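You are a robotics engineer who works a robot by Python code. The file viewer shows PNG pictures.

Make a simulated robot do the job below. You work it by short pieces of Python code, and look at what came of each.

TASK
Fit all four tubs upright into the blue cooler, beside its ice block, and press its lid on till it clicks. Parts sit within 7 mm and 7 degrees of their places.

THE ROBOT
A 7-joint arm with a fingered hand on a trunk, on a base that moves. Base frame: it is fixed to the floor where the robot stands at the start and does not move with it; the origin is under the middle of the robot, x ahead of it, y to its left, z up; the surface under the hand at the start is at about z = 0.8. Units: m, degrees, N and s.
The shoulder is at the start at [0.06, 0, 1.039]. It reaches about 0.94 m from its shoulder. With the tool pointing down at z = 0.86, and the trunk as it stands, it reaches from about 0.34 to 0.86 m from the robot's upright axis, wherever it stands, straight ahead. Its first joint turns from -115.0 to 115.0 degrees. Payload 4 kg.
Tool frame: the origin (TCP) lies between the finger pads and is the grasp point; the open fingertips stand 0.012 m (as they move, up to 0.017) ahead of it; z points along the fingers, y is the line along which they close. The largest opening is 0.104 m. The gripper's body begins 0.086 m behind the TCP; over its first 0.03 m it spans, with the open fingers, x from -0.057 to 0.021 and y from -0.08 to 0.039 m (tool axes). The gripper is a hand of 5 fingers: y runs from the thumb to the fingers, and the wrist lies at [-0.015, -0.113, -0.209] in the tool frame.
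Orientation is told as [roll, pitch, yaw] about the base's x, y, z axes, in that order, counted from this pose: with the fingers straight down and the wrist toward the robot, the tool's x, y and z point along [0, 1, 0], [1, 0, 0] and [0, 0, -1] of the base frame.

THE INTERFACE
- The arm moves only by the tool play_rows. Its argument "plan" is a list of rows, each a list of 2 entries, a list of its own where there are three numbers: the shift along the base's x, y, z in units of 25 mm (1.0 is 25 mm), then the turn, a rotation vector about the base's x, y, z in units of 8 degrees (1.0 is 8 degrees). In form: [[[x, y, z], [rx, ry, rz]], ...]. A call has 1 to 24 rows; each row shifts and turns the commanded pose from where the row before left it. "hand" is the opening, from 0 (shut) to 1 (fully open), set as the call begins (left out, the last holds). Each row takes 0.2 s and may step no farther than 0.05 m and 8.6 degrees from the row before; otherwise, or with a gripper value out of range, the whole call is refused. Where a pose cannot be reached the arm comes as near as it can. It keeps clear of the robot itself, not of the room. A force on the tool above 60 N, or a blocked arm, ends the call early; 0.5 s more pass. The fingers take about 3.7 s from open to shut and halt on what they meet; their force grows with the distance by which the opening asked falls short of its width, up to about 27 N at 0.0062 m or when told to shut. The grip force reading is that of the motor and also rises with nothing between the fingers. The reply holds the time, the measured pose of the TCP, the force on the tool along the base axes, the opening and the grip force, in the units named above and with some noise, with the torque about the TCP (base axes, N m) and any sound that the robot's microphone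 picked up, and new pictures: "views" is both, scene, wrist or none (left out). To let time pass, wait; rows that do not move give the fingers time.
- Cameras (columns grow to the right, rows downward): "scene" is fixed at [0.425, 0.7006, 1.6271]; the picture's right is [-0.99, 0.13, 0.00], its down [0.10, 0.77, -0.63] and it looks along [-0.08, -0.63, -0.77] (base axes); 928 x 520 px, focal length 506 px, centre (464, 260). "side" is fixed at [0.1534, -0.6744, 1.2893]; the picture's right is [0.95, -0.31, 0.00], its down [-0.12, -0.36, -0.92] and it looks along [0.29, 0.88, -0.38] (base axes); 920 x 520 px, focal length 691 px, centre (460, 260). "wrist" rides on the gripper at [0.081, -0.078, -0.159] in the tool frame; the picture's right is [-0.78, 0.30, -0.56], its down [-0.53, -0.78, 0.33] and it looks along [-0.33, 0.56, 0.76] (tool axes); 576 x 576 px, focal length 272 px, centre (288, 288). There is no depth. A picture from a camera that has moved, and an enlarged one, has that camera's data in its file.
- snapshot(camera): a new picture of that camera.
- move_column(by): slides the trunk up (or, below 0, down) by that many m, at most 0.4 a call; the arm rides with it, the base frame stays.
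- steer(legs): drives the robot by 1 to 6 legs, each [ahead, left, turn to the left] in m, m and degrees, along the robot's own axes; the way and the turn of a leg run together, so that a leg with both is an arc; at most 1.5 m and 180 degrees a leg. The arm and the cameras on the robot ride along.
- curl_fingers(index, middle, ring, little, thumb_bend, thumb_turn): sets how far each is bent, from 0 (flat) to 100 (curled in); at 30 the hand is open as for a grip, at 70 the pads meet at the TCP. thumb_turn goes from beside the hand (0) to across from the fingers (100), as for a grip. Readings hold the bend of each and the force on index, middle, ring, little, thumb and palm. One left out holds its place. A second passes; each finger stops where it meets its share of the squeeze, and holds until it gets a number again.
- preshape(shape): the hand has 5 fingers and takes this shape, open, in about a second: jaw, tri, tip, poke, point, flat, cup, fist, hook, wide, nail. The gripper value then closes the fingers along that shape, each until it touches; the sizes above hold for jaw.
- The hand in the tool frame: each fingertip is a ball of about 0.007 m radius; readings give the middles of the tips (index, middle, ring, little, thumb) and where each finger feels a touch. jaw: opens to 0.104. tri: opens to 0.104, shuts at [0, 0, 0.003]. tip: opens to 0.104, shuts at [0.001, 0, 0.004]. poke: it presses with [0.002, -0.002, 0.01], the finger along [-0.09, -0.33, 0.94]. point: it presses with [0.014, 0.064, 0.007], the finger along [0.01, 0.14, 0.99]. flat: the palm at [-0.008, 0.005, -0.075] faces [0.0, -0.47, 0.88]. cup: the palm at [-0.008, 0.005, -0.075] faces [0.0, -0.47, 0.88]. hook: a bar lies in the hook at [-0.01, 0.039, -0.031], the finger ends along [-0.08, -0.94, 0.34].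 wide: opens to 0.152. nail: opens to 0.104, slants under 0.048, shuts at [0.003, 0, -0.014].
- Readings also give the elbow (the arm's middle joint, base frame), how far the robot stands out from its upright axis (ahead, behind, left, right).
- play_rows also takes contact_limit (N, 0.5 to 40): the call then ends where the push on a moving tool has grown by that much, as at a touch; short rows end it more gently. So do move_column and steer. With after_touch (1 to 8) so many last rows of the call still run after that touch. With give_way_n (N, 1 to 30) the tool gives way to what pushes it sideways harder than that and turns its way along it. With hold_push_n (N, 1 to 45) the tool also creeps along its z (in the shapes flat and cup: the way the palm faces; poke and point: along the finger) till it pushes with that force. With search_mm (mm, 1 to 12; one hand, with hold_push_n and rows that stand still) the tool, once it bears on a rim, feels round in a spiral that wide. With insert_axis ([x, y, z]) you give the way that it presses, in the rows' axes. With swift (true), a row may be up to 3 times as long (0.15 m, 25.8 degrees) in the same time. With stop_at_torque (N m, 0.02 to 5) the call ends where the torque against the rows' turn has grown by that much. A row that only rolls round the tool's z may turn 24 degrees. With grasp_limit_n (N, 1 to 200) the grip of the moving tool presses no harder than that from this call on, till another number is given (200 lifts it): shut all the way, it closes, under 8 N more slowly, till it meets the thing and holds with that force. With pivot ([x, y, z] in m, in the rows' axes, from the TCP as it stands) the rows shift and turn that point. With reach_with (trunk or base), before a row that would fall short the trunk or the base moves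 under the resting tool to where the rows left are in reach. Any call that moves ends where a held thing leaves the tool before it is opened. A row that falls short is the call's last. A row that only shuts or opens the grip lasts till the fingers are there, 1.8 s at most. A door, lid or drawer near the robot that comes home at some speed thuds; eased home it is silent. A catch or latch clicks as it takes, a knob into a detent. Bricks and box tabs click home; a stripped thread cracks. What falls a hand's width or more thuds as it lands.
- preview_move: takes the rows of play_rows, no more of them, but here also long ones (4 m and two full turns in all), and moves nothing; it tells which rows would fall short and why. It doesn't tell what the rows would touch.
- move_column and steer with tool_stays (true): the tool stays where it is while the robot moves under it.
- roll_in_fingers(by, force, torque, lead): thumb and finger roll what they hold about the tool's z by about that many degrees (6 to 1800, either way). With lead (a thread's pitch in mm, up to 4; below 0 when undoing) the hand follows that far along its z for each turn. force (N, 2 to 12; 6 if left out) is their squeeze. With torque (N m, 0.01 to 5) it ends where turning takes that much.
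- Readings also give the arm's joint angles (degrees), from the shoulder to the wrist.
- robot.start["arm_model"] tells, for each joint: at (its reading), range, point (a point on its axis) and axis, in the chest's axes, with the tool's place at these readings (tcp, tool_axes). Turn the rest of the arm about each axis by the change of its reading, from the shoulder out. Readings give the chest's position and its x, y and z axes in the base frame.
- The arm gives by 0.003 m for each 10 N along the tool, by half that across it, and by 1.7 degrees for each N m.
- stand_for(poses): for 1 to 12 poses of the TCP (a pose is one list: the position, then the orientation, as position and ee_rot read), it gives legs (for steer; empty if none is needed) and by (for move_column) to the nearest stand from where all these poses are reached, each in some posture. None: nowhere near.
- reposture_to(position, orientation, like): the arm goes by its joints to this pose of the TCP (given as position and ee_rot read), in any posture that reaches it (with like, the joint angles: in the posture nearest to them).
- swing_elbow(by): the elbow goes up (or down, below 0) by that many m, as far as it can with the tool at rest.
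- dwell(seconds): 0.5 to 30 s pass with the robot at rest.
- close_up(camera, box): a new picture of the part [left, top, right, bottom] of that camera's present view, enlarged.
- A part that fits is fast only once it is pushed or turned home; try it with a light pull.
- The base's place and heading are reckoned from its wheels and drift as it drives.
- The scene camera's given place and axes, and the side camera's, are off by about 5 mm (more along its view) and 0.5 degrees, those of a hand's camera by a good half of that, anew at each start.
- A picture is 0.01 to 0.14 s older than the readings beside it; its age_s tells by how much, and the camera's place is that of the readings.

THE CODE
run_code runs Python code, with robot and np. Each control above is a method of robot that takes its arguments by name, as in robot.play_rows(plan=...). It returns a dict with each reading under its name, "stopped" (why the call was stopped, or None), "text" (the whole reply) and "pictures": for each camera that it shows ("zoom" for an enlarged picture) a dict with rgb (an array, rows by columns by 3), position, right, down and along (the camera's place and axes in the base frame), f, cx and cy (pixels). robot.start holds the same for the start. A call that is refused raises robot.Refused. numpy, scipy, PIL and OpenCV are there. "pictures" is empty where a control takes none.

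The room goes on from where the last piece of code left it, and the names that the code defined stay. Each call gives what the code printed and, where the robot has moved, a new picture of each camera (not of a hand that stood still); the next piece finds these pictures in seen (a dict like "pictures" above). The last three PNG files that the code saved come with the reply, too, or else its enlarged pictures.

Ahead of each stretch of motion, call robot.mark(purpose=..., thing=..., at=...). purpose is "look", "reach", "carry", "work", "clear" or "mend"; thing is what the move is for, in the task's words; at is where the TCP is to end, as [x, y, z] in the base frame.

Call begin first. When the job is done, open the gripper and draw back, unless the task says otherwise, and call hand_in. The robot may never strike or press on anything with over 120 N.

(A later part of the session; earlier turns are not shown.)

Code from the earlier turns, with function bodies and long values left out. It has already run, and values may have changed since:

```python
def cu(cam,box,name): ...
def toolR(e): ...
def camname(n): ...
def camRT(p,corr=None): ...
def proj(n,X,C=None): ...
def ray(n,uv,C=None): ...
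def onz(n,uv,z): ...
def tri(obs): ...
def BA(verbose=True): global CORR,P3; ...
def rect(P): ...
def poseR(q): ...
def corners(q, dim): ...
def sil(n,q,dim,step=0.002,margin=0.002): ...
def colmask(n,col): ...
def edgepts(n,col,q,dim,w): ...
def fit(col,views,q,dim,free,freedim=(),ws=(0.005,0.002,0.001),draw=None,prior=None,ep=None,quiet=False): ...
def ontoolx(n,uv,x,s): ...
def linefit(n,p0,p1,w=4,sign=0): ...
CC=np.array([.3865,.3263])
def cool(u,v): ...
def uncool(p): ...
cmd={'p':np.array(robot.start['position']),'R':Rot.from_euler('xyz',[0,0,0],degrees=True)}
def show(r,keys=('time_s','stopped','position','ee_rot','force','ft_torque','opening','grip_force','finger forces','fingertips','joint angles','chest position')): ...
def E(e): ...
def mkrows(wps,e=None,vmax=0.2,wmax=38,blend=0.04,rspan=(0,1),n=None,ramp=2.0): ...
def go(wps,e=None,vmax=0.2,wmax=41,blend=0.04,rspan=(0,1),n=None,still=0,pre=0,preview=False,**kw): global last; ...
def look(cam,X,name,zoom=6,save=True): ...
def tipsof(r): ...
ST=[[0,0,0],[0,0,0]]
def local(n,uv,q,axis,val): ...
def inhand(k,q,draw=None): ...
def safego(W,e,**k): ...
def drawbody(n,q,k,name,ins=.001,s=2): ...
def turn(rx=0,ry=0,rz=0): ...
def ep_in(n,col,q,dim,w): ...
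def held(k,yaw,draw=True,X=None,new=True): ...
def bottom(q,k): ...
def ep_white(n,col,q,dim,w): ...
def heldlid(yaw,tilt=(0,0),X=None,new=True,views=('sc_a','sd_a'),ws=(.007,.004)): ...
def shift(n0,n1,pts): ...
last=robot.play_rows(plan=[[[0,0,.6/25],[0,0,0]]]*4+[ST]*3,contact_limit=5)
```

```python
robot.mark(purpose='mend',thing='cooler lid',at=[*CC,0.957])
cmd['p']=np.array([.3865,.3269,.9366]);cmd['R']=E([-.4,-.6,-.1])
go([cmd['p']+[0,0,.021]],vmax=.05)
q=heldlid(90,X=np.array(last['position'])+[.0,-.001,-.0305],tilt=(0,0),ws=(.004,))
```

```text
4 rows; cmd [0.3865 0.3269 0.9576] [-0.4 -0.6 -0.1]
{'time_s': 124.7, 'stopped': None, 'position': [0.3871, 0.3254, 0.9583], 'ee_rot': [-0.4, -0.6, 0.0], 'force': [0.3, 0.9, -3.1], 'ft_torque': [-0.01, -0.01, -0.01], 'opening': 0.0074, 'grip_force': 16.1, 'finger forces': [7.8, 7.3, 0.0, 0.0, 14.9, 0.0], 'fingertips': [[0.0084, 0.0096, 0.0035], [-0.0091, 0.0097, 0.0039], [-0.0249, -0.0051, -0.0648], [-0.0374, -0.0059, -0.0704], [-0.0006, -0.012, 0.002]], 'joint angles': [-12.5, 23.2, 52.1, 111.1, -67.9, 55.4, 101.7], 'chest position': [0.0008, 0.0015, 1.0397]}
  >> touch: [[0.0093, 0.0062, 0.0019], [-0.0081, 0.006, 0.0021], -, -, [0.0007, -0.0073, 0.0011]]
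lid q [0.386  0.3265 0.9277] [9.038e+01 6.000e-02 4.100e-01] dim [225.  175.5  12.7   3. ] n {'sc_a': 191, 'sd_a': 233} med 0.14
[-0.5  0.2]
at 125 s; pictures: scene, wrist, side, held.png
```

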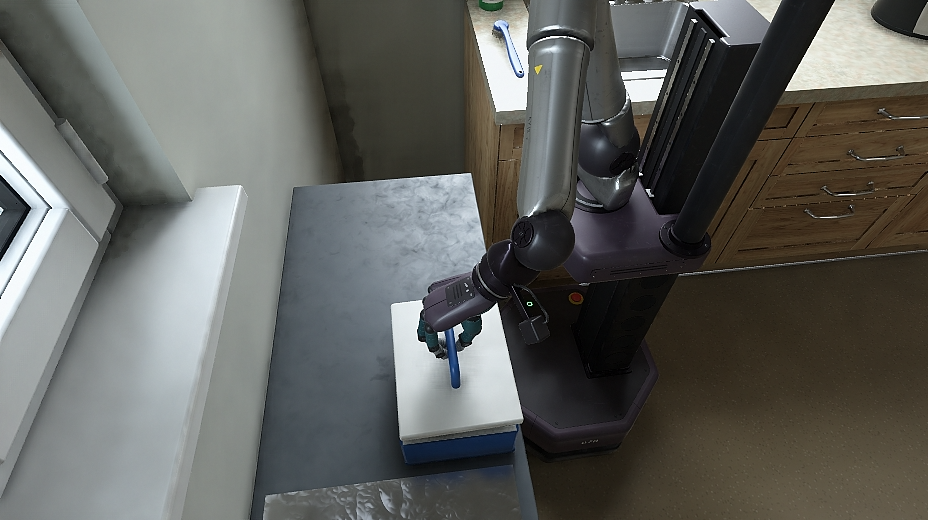

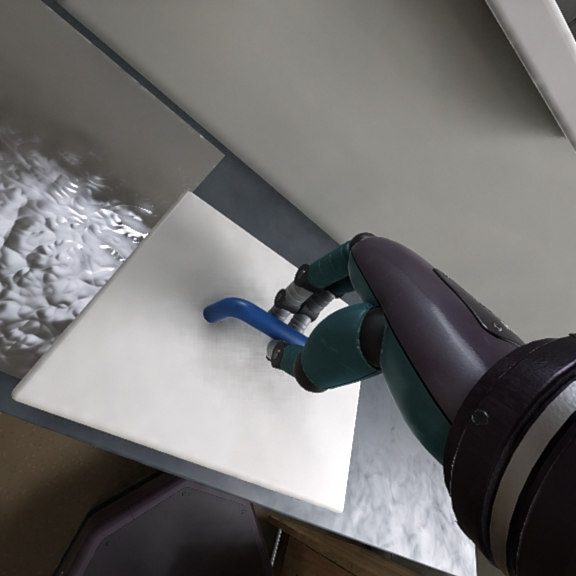

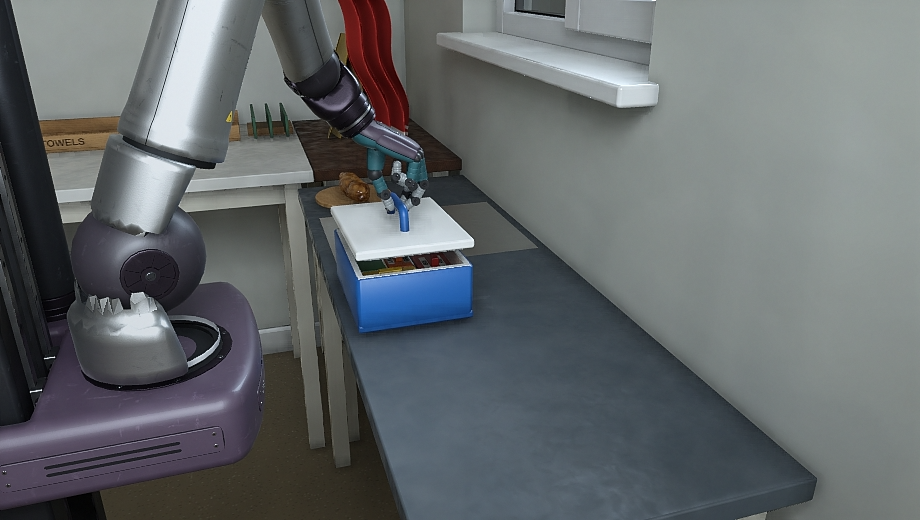

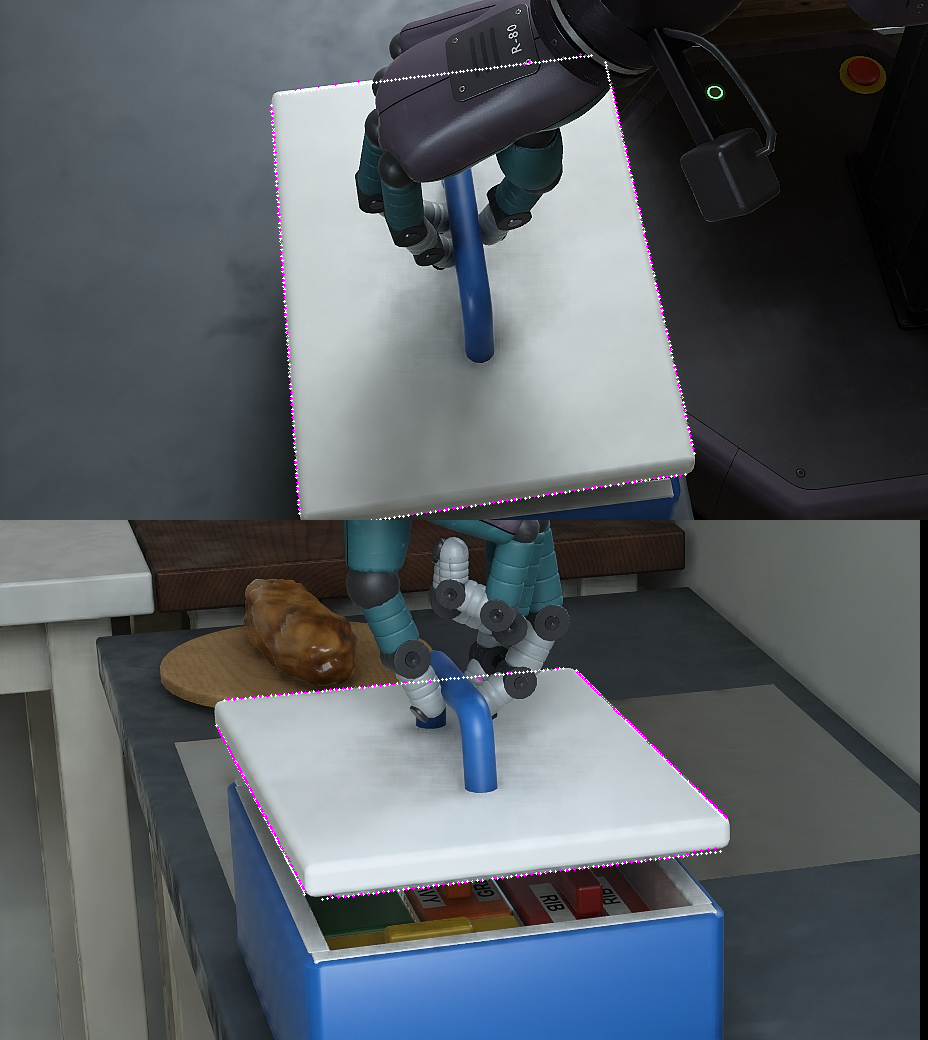

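```python
robot.mark(purpose='mend',thing='cooler lid',at=[*CC,0.933])
p=cmd['p']+[.0003,.0002,-.0265];Rk=turn(0,-.3,-1.15)
go([p],Rk,vmax=.025,rspan=(0,.5),contact_limit=7,still=2);print(last.get('mean force'))
if last['stopped']: cmd['p']=np.array([p[0],p[1],last['position'][2]-.001]);cmd['R']=Rk
q=heldlid(89.1,X=[.3865,.3263,last['position'][2]-.0306],ws=(.002,))
look('side',[.385,.215,.89],'sd_post',6);shift('sd_pre','sd_post',[(380,112),(795,175),(100,290)])
```

```text
10 rows; cmd [0.3868 0.3271 0.9311] [-0.4  -0.9  -1.25]
{'time_s': 126.9, 'stopped': None, 'position': [0.3879, 0.326, 0.9332], 'ee_rot': [-0.5, -1.1, -1.2], 'force': [0.3, -0.9, 1.5], 'ft_torque': [0.02, 0.02, -0.01], 'opening': 0.0074, 'grip_force': 16.4, 'finger forces': [7.2, 6.8, 0.0, 0.0, 14.8, 0.0], 'fingertips': [[0.0084, 0.0096, 0.0035], [-0.0091, 0.0097, 0.0039], [-0.0249, -0.0051, -0.0648], [-0.0374, -0.0059, -0.0704], [-0.0006, -0.012, 0.002]], 'joint angles': [-15.8, 26.5, 49.1, 112.2, -72.6, 55.4, 107.8], 'chest position': [0.0006, 0.0012, 1.0398]}
  >> touch: [[0.0087, 0.0054, 0.0022], [-0.0097, 0.0061, 0.0017], -, -, [0.001, -0.0069, 0.0017]]
[-1.15, -0.69, 0.76]
lid q [0.3869 0.3269 0.9024] [8.945e+01 7.700e-01 7.000e-02] dim [225.  175.5  12.7   3. ] n {'sc_a': 190, 'sd_a': 235} med 0.12
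[0.3 0.6]
[0 3] 0.99
[-1  3] 0.99
[-1  4] 0.96
at 127 s; pictures: scene, wrist, side, held.png, sd_post.png
```

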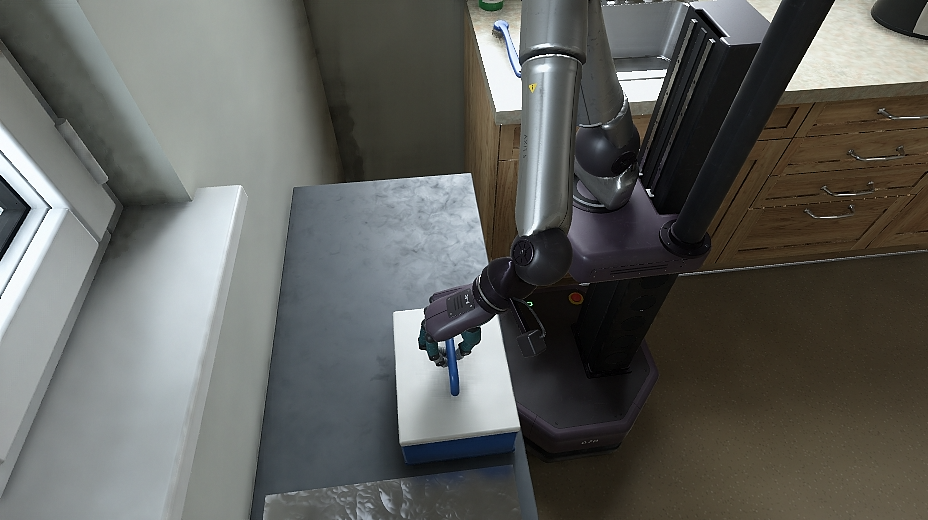

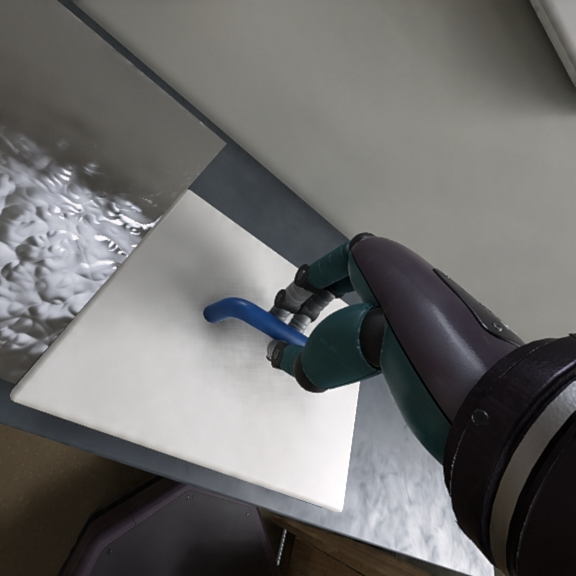

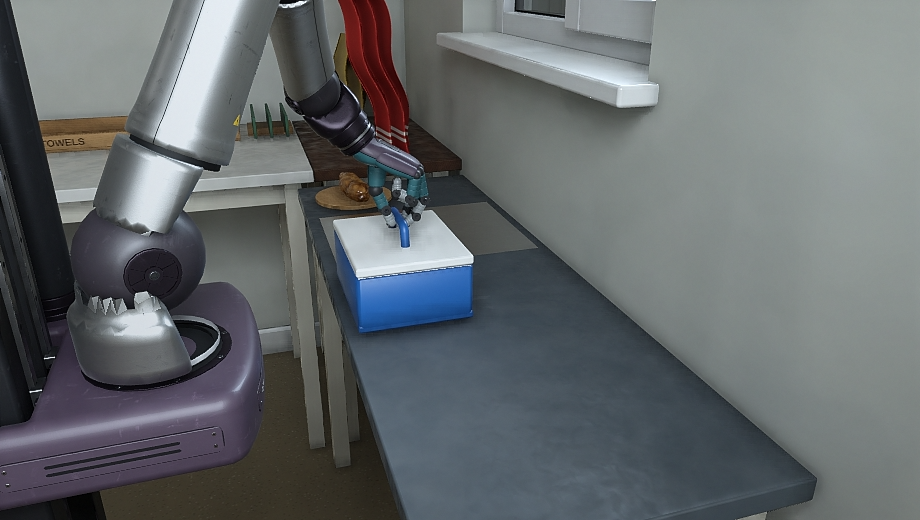

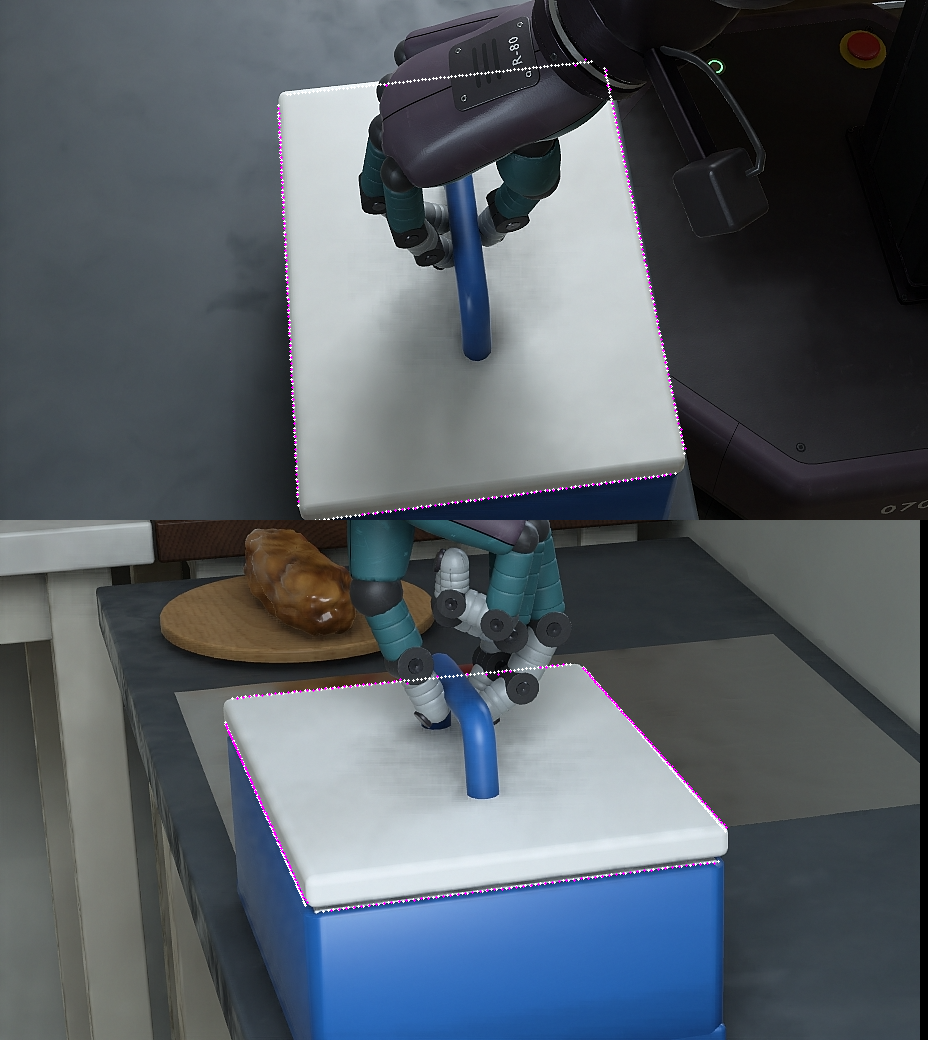

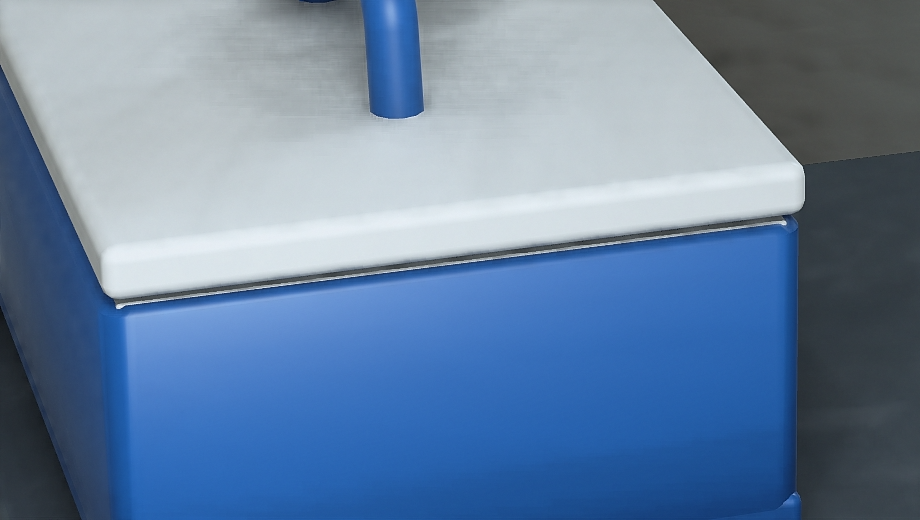

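```python
robot.mark(purpose='work',thing='cooler lid',at=[*CC,0.914])
go([cmd['p']+[-.001,-.0005,-.013]],turn(0,.9,.3),n=4,pre=4,hand=0.3)
assert not last['stopped']
last=robot.play_rows(plan=[ST]*8,hold_push_n=28);show(last);print(last.get('mean force'))
look('side',[.385,.215,.89],'sd_post',6);shift('sd_pre','sd_post',[(380,112),(795,175),(100,290)])
```

```text
8 rows; cmd [0.3858 0.3266 0.9181] [-0.41 -0.   -0.95]
{'time_s': 129.7, 'stopped': None, 'position': [0.3874, 0.3258, 0.9187], 'ee_rot': [-0.5, -0.1, -1.1], 'force': [0.1, 0.0, 1.2], 'ft_torque': [-0.01, 0.01, -0.02], 'opening': 0.0323, 'grip_force': 0.0, 'finger forces': [0.1, 0.1, 0.0, 0.0, 0.1, 0.1], 'fingertips': [[0.0088, 0.0227, 0.0038], [-0.009, 0.023, 0.0035], [-0.0259, -0.007, -0.0561], [-0.0368, -0.0067, -0.0616], [-0.0006, -0.0239, 0.0034]], 'joint angles': [-16.4, 28.1, 48.2, 112.6, -73.8, 54.5, 109.1], 'chest position': [0.0008, 0.0014, 1.0397]}
  >> heard: snap
{'time_s': 132.0, 'stopped': None, 'position': [0.3884, 0.3276, 0.9159], 'ee_rot': [0.4, -1.2, -0.9], 'force': [1.8, -0.2, 31.6], 'ft_torque': [0.16, -0.13, -0.04], 'opening': 0.0294, 'grip_force': 0.0, 'finger forces': [14.9, 2.2, 0.0, 0.0, 14.1, 0.1], 'fingertips': [[0.0081, 0.0192, 0.0038], [-0.0083, 0.0227, 0.004], [-0.0259, -0.007, -0.0561], [-0.0359, -0.0087, -0.0617], [0.0008, -0.018, 0.0021]], 'joint angles': [-17.4, 28.7, 47.0, 113.1, -76.4, 53.7, 111.7], 'chest position': [-0.0004, -0.001, 1.0402]}
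  >> touch: [[0.0108, 0.0199, 0.0122], [-0.0137, 0.0205, 0.012], -, -, [0.0044, -0.0216, 0.0108]]
[1.19, -0.85, 21.42]
[0 2] 0.99
[-1  2] 1.0
[-1  2] 0.98
at 132 s; pictures: scene, wrist, side, sd_post.png
```

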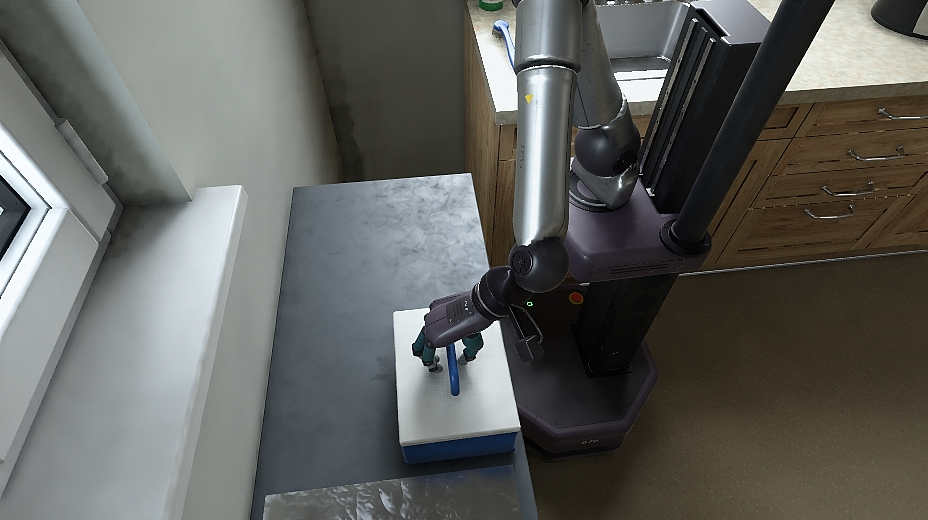

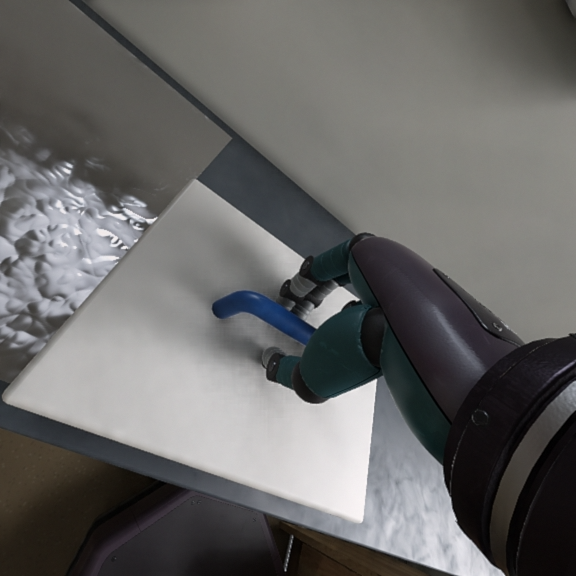

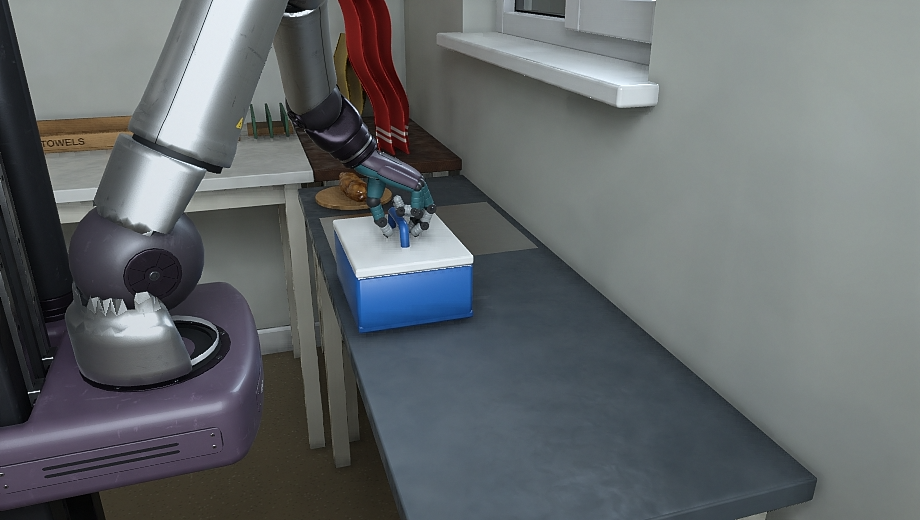

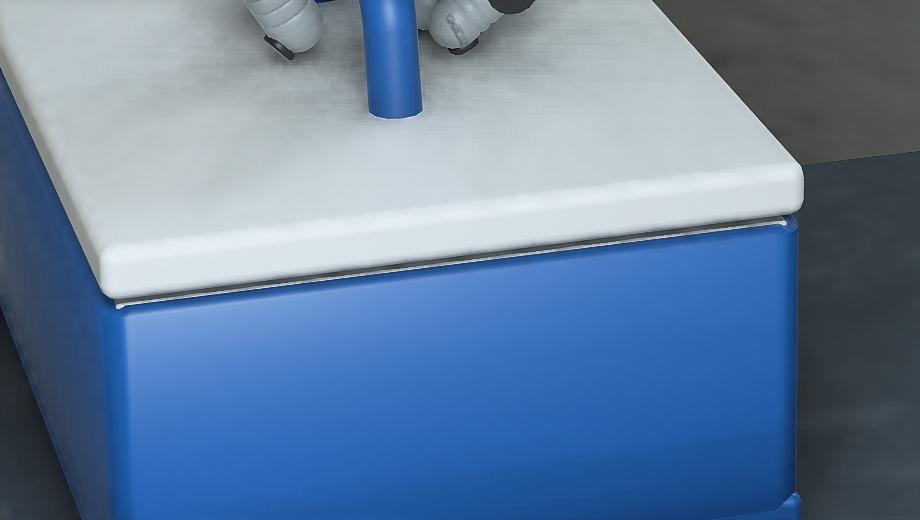

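```python
robot.mark(purpose='work',thing='cooler lid',at=[*CC,0.936])
last=robot.play_rows(plan=[[[0,0,d/25],[0,0,0]] for d in (6,10,9,4.5)],hand=0.34);show(last)
dz=(0.9354-last['position'][2])*1000; dx=(0.3866-last['position'][0])*1000; print(dz,dx)
last=robot.play_rows(plan=[[[dx/50,0,dz/50],[0,0,0]]]*2+[ST]*7,hand=0.0,grasp_limit_n=10);show(last);print(last.get('mean force'))
look('side',[.385,.215,.89],'sd_pre',6);shift('sd_post','sd_pre',[(380,112),(795,175),(100,290)])
```

```text
{'time_s': 133.4, 'stopped': None, 'position': [0.3876, 0.3257, 0.9329], 'ee_rot': [-0.5, 0.0, -1.2], 'force': [-0.4, -1.9, -0.8], 'ft_torque': [0.0, -0.01, 0.0], 'opening': 0.0348, 'grip_force': 0.1, 'finger forces': [0.0, 0.0, 0.1, 0.0, 0.0, 0.0], 'fingertips': [[0.0099, 0.0249, 0.0037], [-0.009, 0.025, 0.0041], [-0.0259, -0.007, -0.0561], [-0.0363, -0.0081, -0.063], [0.0004, -0.0286, 0.0026]], 'joint angles': [-15.8, 26.2, 48.5, 111.9, -70.9, 54.4, 106.1], 'chest position': [0.0003, 0.0017, 1.0405]}
2.5000000000000577 -1.0000000000000009
{'time_s': 135.8, 'stopped': None, 'position': [0.3853, 0.3254, 0.933], 'ee_rot': [-0.5, 0.1, -1.2], 'force': [0.5, -1.5, 0.7], 'ft_torque': [0.03, 0.01, -0.03], 'opening': 0.0041, 'grip_force': 10.1, 'finger forces': [6.1, 4.7, 0.1, 0.1, 9.6, 0.1], 'fingertips': [[0.0107, 0.0109, 0.0038], [-0.009, 0.0109, 0.0036], [-0.0241, -0.0067, -0.0636], [-0.0357, -0.0069, -0.069], [-0.0005, -0.0098, 0.0036]], 'joint angles': [-15.8, 26.0, 48.6, 112.0, -70.6, 54.5, 106.1], 'chest position': [0.0006, 0.0017, 1.0405]}
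  >> touch: [[0.01, 0.008, 0.0014], [-0.0093, 0.007, 0.0006], -, -, [0.0, -0.0055, 0.0007]]
[0.64, -0.41, 0.06]
[0 0] 1.0
[0 0] 1.0
[0 0] 1.0
at 136 s; pictures: scene, wrist, side, sd_pre.png
```

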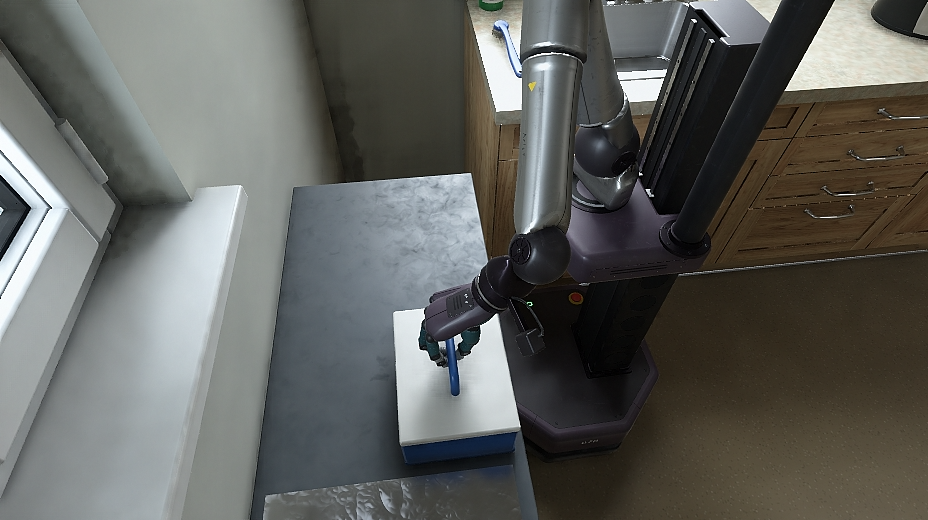

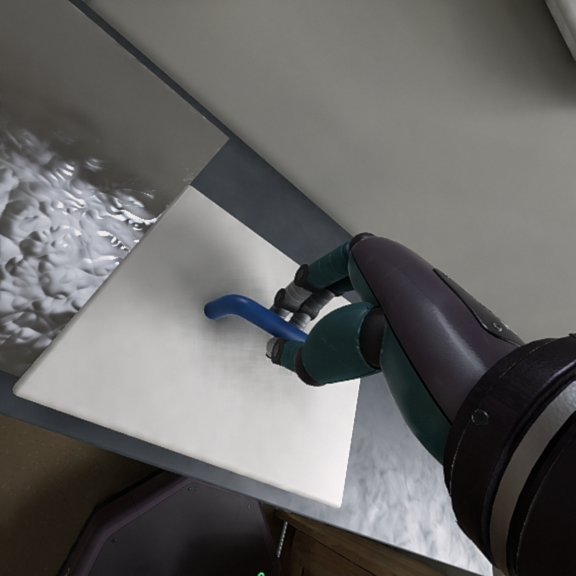

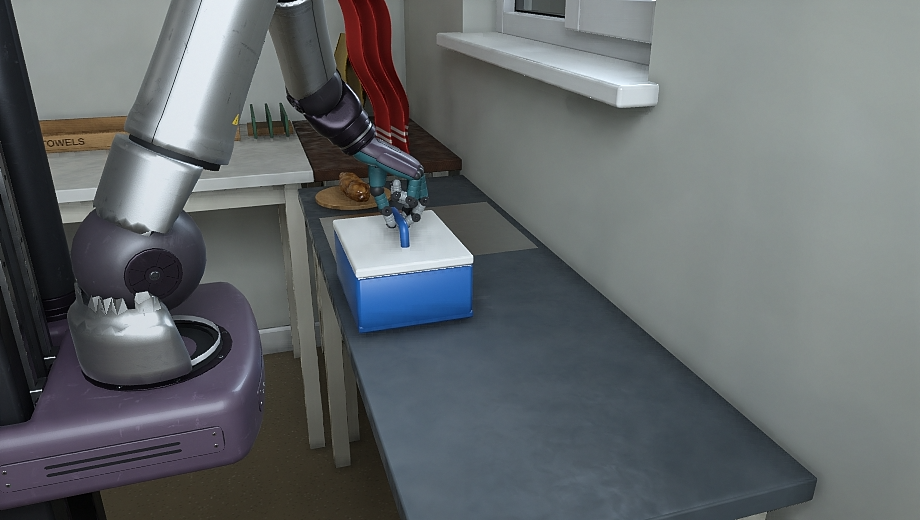

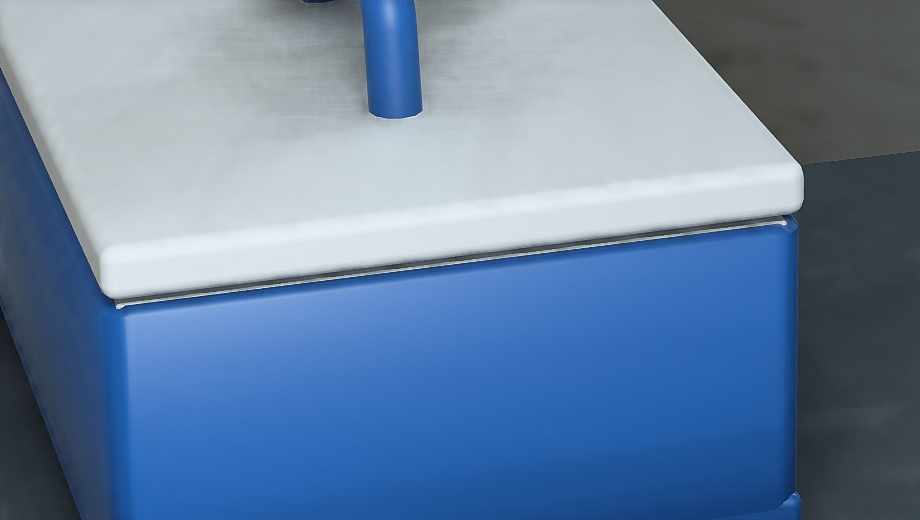

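```python
try:
    last=robot.move_column(by=0.001,contact_limit=3);show(last)
    last=robot.dwell(seconds=0.5);show(last);print(last.get('mean force'))
    look('side',[.385,.215,.89],'sd_post',6);shift('sd_pre','sd_post',[(380,112),(795,175),(100,290)])
except robot.Refused as e: print('refused',e)
```

```text
{'time_s': 136.4, 'stopped': None, 'position': [0.3853, 0.3254, 0.9331], 'ee_rot': [-0.5, 0.1, -1.2], 'force': [0.0, -0.2, -0.7], 'ft_torque': [0.04, 0.03, -0.01], 'opening': 0.0041, 'grip_force': 10.0, 'finger forces': [6.3, 4.8, 0.0, 0.0, 9.4, 0.0], 'fingertips': [[0.0107, 0.0109, 0.0038], [-0.009, 0.0109, 0.0036], [-0.0249, -0.0064, -0.0652], [-0.0366, -0.006, -0.0701], [-0.0005, -0.0098, 0.0036]], 'joint angles': [-15.8, 26.0, 48.6, 112.0, -70.6, 54.5, 106.1], 'chest position': [0.0007, 0.0017, 1.0405]}
  >> touch: [[0.0098, 0.0075, 0.0016], [-0.009, 0.007, 0.0013], -, -, [0.0005, -0.0055, 0.0008]]
{'time_s': 136.9, 'stopped': None, 'position': [0.3853, 0.3254, 0.9331], 'ee_rot': [-0.5, 0.1, -1.2], 'force': [0.3, -1.0, -0.8], 'ft_torque': [0.02, 0.02, -0.03], 'opening': 0.0041, 'grip_force': 9.8, 'finger forces': [6.3, 4.8, 0.0, 0.0, 9.5, 0.1], 'fingertips': [[0.0107, 0.0109, 0.0038], [-0.009, 0.0109, 0.0036], [-0.0255, -0.0045, -0.0652], [-0.0366, -0.006, -0.0701], [-0.0005, -0.0098, 0.0036]], 'joint angles': [-15.8, 25.9, 48.6, 112.0, -70.6, 54.5, 106.1], 'chest position': [0.0007, 0.0018, 1.0405]}
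  >> touch: [[0.0091, 0.0072, 0.0019], [-0.0092, 0.0075, 0.0005], -, -, [0.0003, -0.0053, 0.001]]
[0.53, -0.85, -1.05]
[0 0] 1.0
[0 0] 1.0
[0 0] 1.0
at 137 s; pictures: scene, wrist, side, sd_post.png
```

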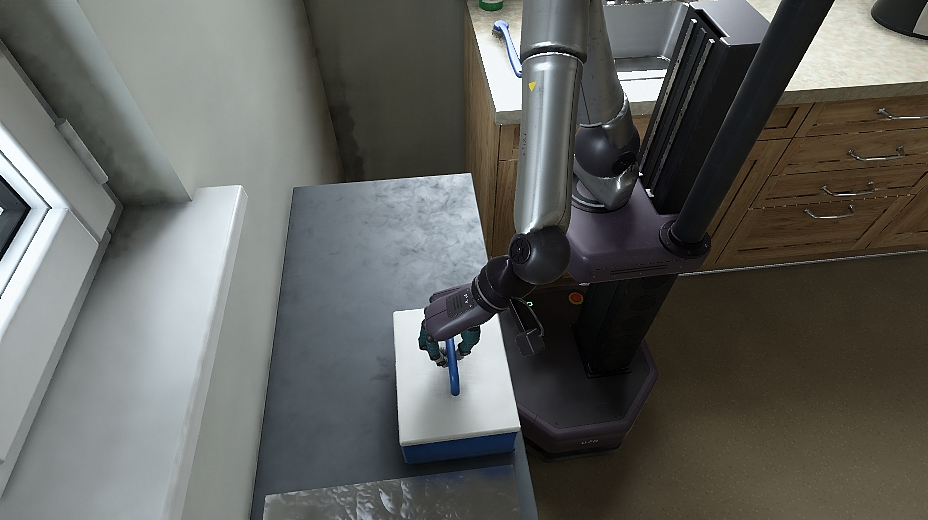

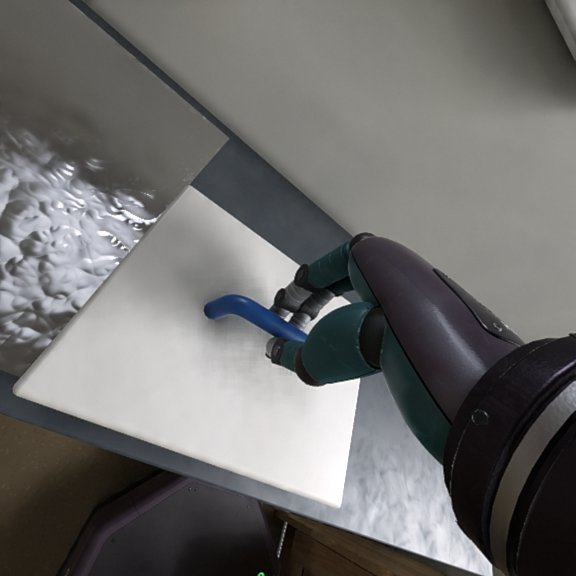

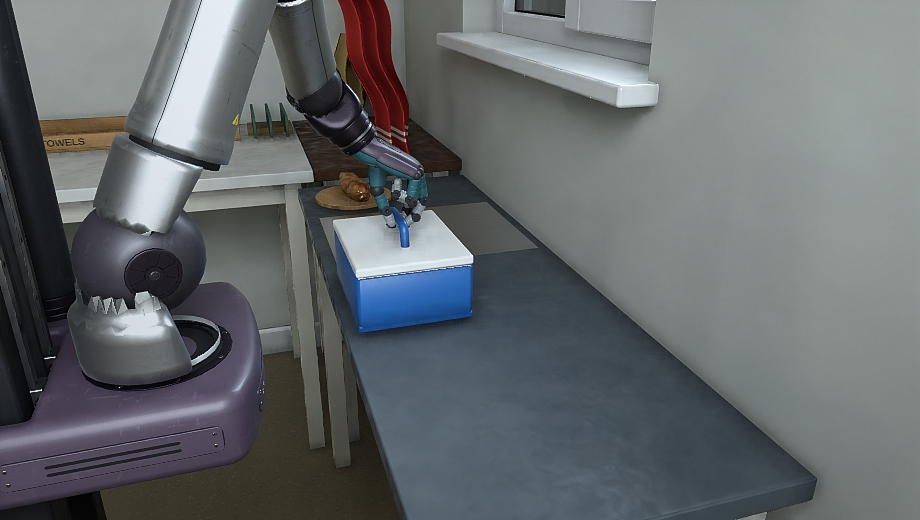

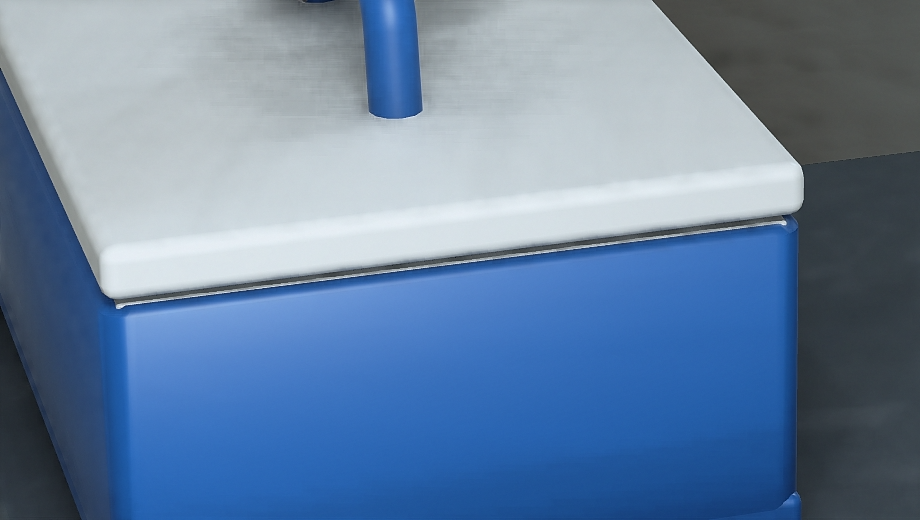

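```python
last=robot.move_column(by=0.001,contact_limit=3);show(last)
last=robot.dwell(seconds=0.5);show(last);print(last.get('mean force'))
look('side',[.385,.215,.89],'sd_post',6);shift('sd_pre','sd_post',[(380,112),(795,175),(100,290)])
```

```text
{'time_s': 137.4, 'stopped': None, 'position': [0.3853, 0.3253, 0.9333], 'ee_rot': [-0.5, 0.1, -1.2], 'force': [1.4, 0.1, -3.1], 'ft_torque': [-0.03, 0.04, -0.03], 'opening': 0.0041, 'grip_force': 10.5, 'finger forces': [6.8, 5.0, 0.0, 0.1, 10.0, 0.1], 'fingertips': [[0.0107, 0.0109, 0.0038], [-0.009, 0.0109, 0.0036], [-0.0255, -0.0045, -0.0652], [-0.0366, -0.006, -0.0701], [-0.0005, -0.0098, 0.0036]], 'joint angles': [-15.8, 25.9, 48.6, 112.0, -70.5, 54.5, 106.0], 'chest position': [0.0008, 0.0019, 1.0404]}
  >> touch: [[0.0098, 0.0074, 0.0022], [-0.0093, 0.0072, 0.0018], -, -, [0.0009, -0.0061, 0.0012]]
{'time_s': 137.9, 'stopped': None, 'position': [0.3853, 0.3253, 0.9334], 'ee_rot': [-0.5, 0.1, -1.2], 'force': [0.8, -0.4, -4.6], 'ft_torque': [0.04, 0.02, -0.04], 'opening': 0.0041, 'grip_force': 9.8, 'finger forces': [7.0, 5.1, 0.0, 0.0, 9.9, 0.0], 'fingertips': [[0.01, 0.0109, 0.0047], [-0.009, 0.0109, 0.0036], [-0.0255, -0.0045, -0.0652], [-0.0366, -0.006, -0.0701], [-0.0005, -0.0098, 0.0036]], 'joint angles': [-15.8, 25.8, 48.6, 112.0, -70.5, 54.5, 106.0], 'chest position': [0.0014, 0.0019, 1.0407]}
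  >> touch: [[0.0104, 0.0075, 0.0022], [-0.009, 0.0062, 0.0015], -, -, [0.001, -0.0061, 0.0014]]
[0.86, -0.67, -4.11]
[0 0] 1.0
[0 0] 1.0
[0 0] 1.0
at 138 s; pictures: scene, wrist, side, sd_post.png
```

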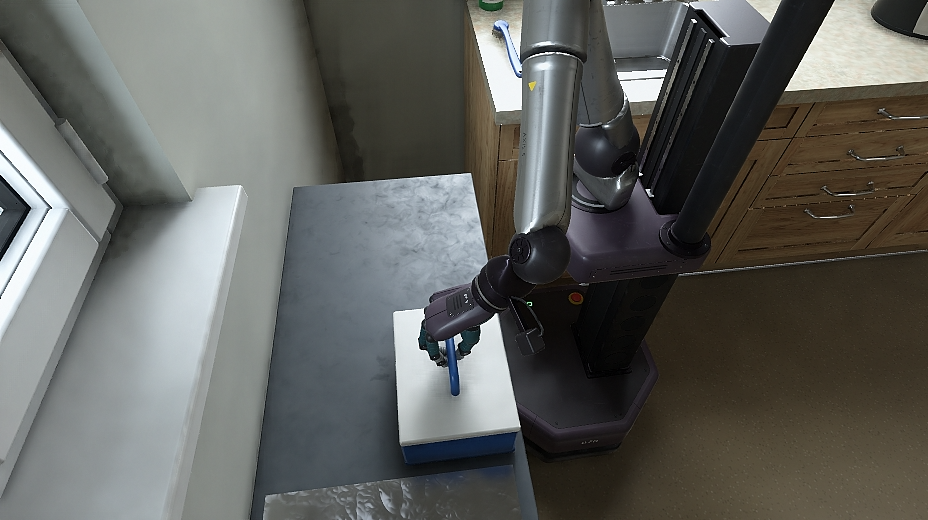

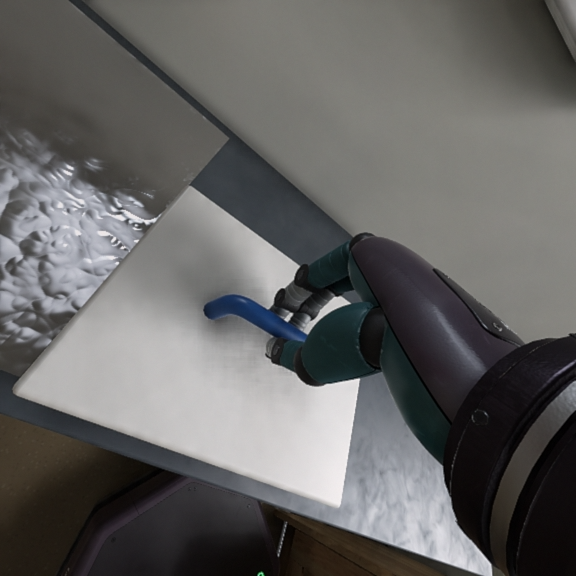

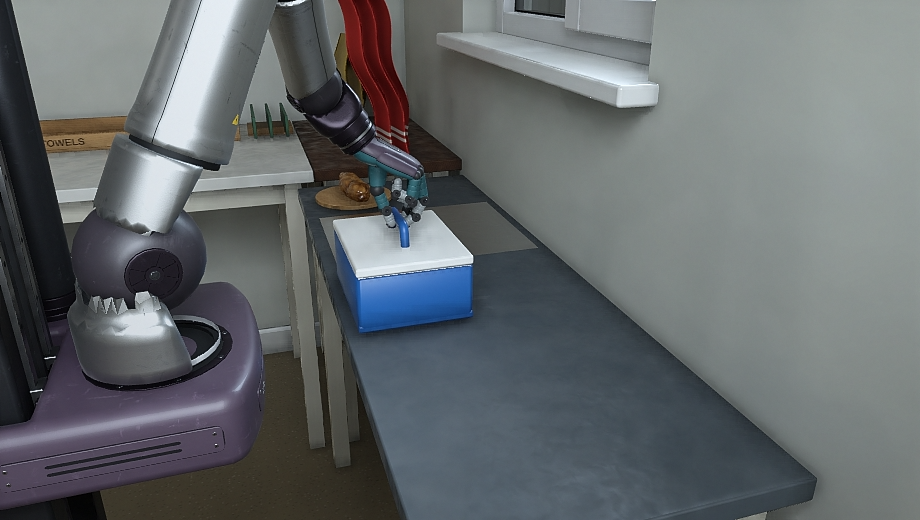

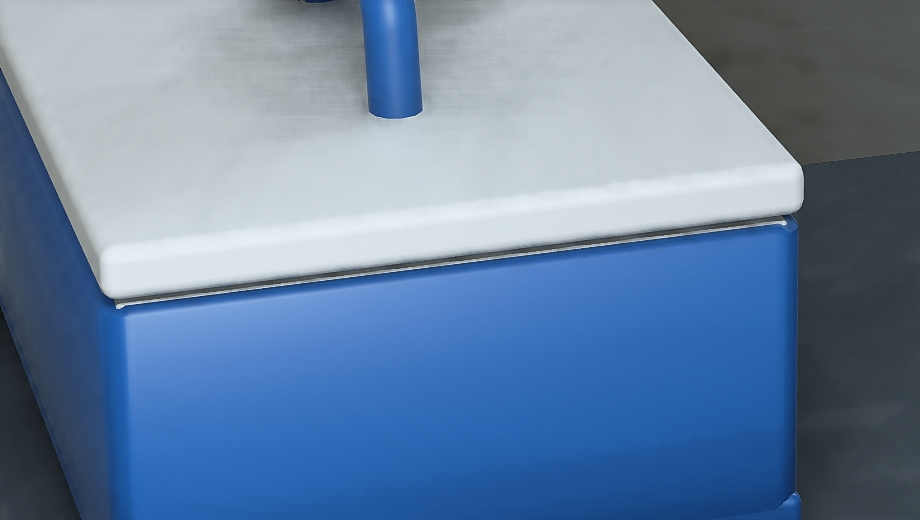

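```python
robot.mark(purpose='clear',thing='cooler lid',at=[.375,.315,1.05])
rows=[[[0,0,-2.5/25],[0,0,0]]]+[ST]*5+[[[-a/25,-a/25,d/25],[0,0,0]] for a,d in ((0,6),(0,16),(2,28),(3,30),(3,24),(2,12))]
last=robot.play_rows(plan=rows,hand=0.7);show(last);print(last['text'])
look('side',[.385,.215,.89],'sd_post',6,False);shift('sd_pre','sd_post',[(380,112),(795,175),(100,290)])
look('side',[.386,.30,.87],'sd_f',4);look('scene',[.386,.335,.89],'sc_f',2.8)
q=heldlid(89.1,X=[.3865,.3263,.9025],ws=(.0015,))
```

```text
{'time_s': 140.8, 'stopped': None, 'position': [0.3757, 0.3148, 1.0488], 'ee_rot': [-0.5, 0.0, -1.2], 'force': [-0.2, 0.2, 0.3], 'ft_torque': [-0.01, -0.02, 0.03], 'opening': 0.0753, 'grip_force': 0.0, 'finger forces': [0.1, 0.0, 0.0, 0.0, 0.0, 0.0], 'fingertips': [[0.0081, 0.0427, 0.0049], [-0.0078, 0.0428, 0.0036], [-0.0247, -0.0072, -0.056], [-0.0358, -0.0081, -0.0619], [-0.0001, -0.0451, 0.0033]], 'joint angles': [-5.0, 11.2, 57.6, 105.6, -50.2, 59.6, 84.9], 'chest position': [0.0006, 0.0009, 1.044]}
time_s: 140.8
position: [0.3757, 0.3148, 1.0488]
ee_rot: [-0.5, 0.0, -1.2]
force: [-0.2, 0.2, 0.3]
ft_torque: [-0.01, -0.02, 0.03]
opening: 0.0753
grip_force: 0.0
shape: tri
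bend: [42.0, 42.0, 95.0, 96.0, 41.0, 99.0]
finger forces: [0.1, 0.0, 0.0, 0.0, 0.0, 0.0]
fingertips: [[0.0081, 0.0427, 0.0049], [-0.0078, 0.0428, 0.0036], [-0.0247, -0.0072, -0.056], [-0.0358, -0.0081, -0.0619], [-0.0001, -0.0451, 0.0033]]
joint angles: [-5.0, 11.2, 57.6, 105.6, -50.2, 59.6, 84.9]
elbow: [0.128, 0.0054, 1.3849]
joints allow a turn about the tool's z of: [110.0, -200.0]
trunk travel left (down, up): [-0.623, 0.367]
robot x, y, heading: [0.0021, -0.0003, 0.3]
stands out: [0.447, 0.276, 0.352, 0.276]
chest position: [0.0006, 0.0009, 1.044]
chest axes: [[1.0, 0.0, -0.0007], [0.0, 1.0, -0.0013], [0.0007, 0.0013, 1.0]]
[0 0] 0.99
[0 0] 1.0
[0 0] 1.0
lid q [0.3864 0.3269 0.9035] [89.45  0.13  0.12] dim [225.  175.5  12.7   3. ] n {'sc_a': 241, 'sd_a': 243} med 0.11
[-0.1  0.6]
at 141 s; pictures: scene, wrist, side, sd_f.png, sc_f.png, held.png
```

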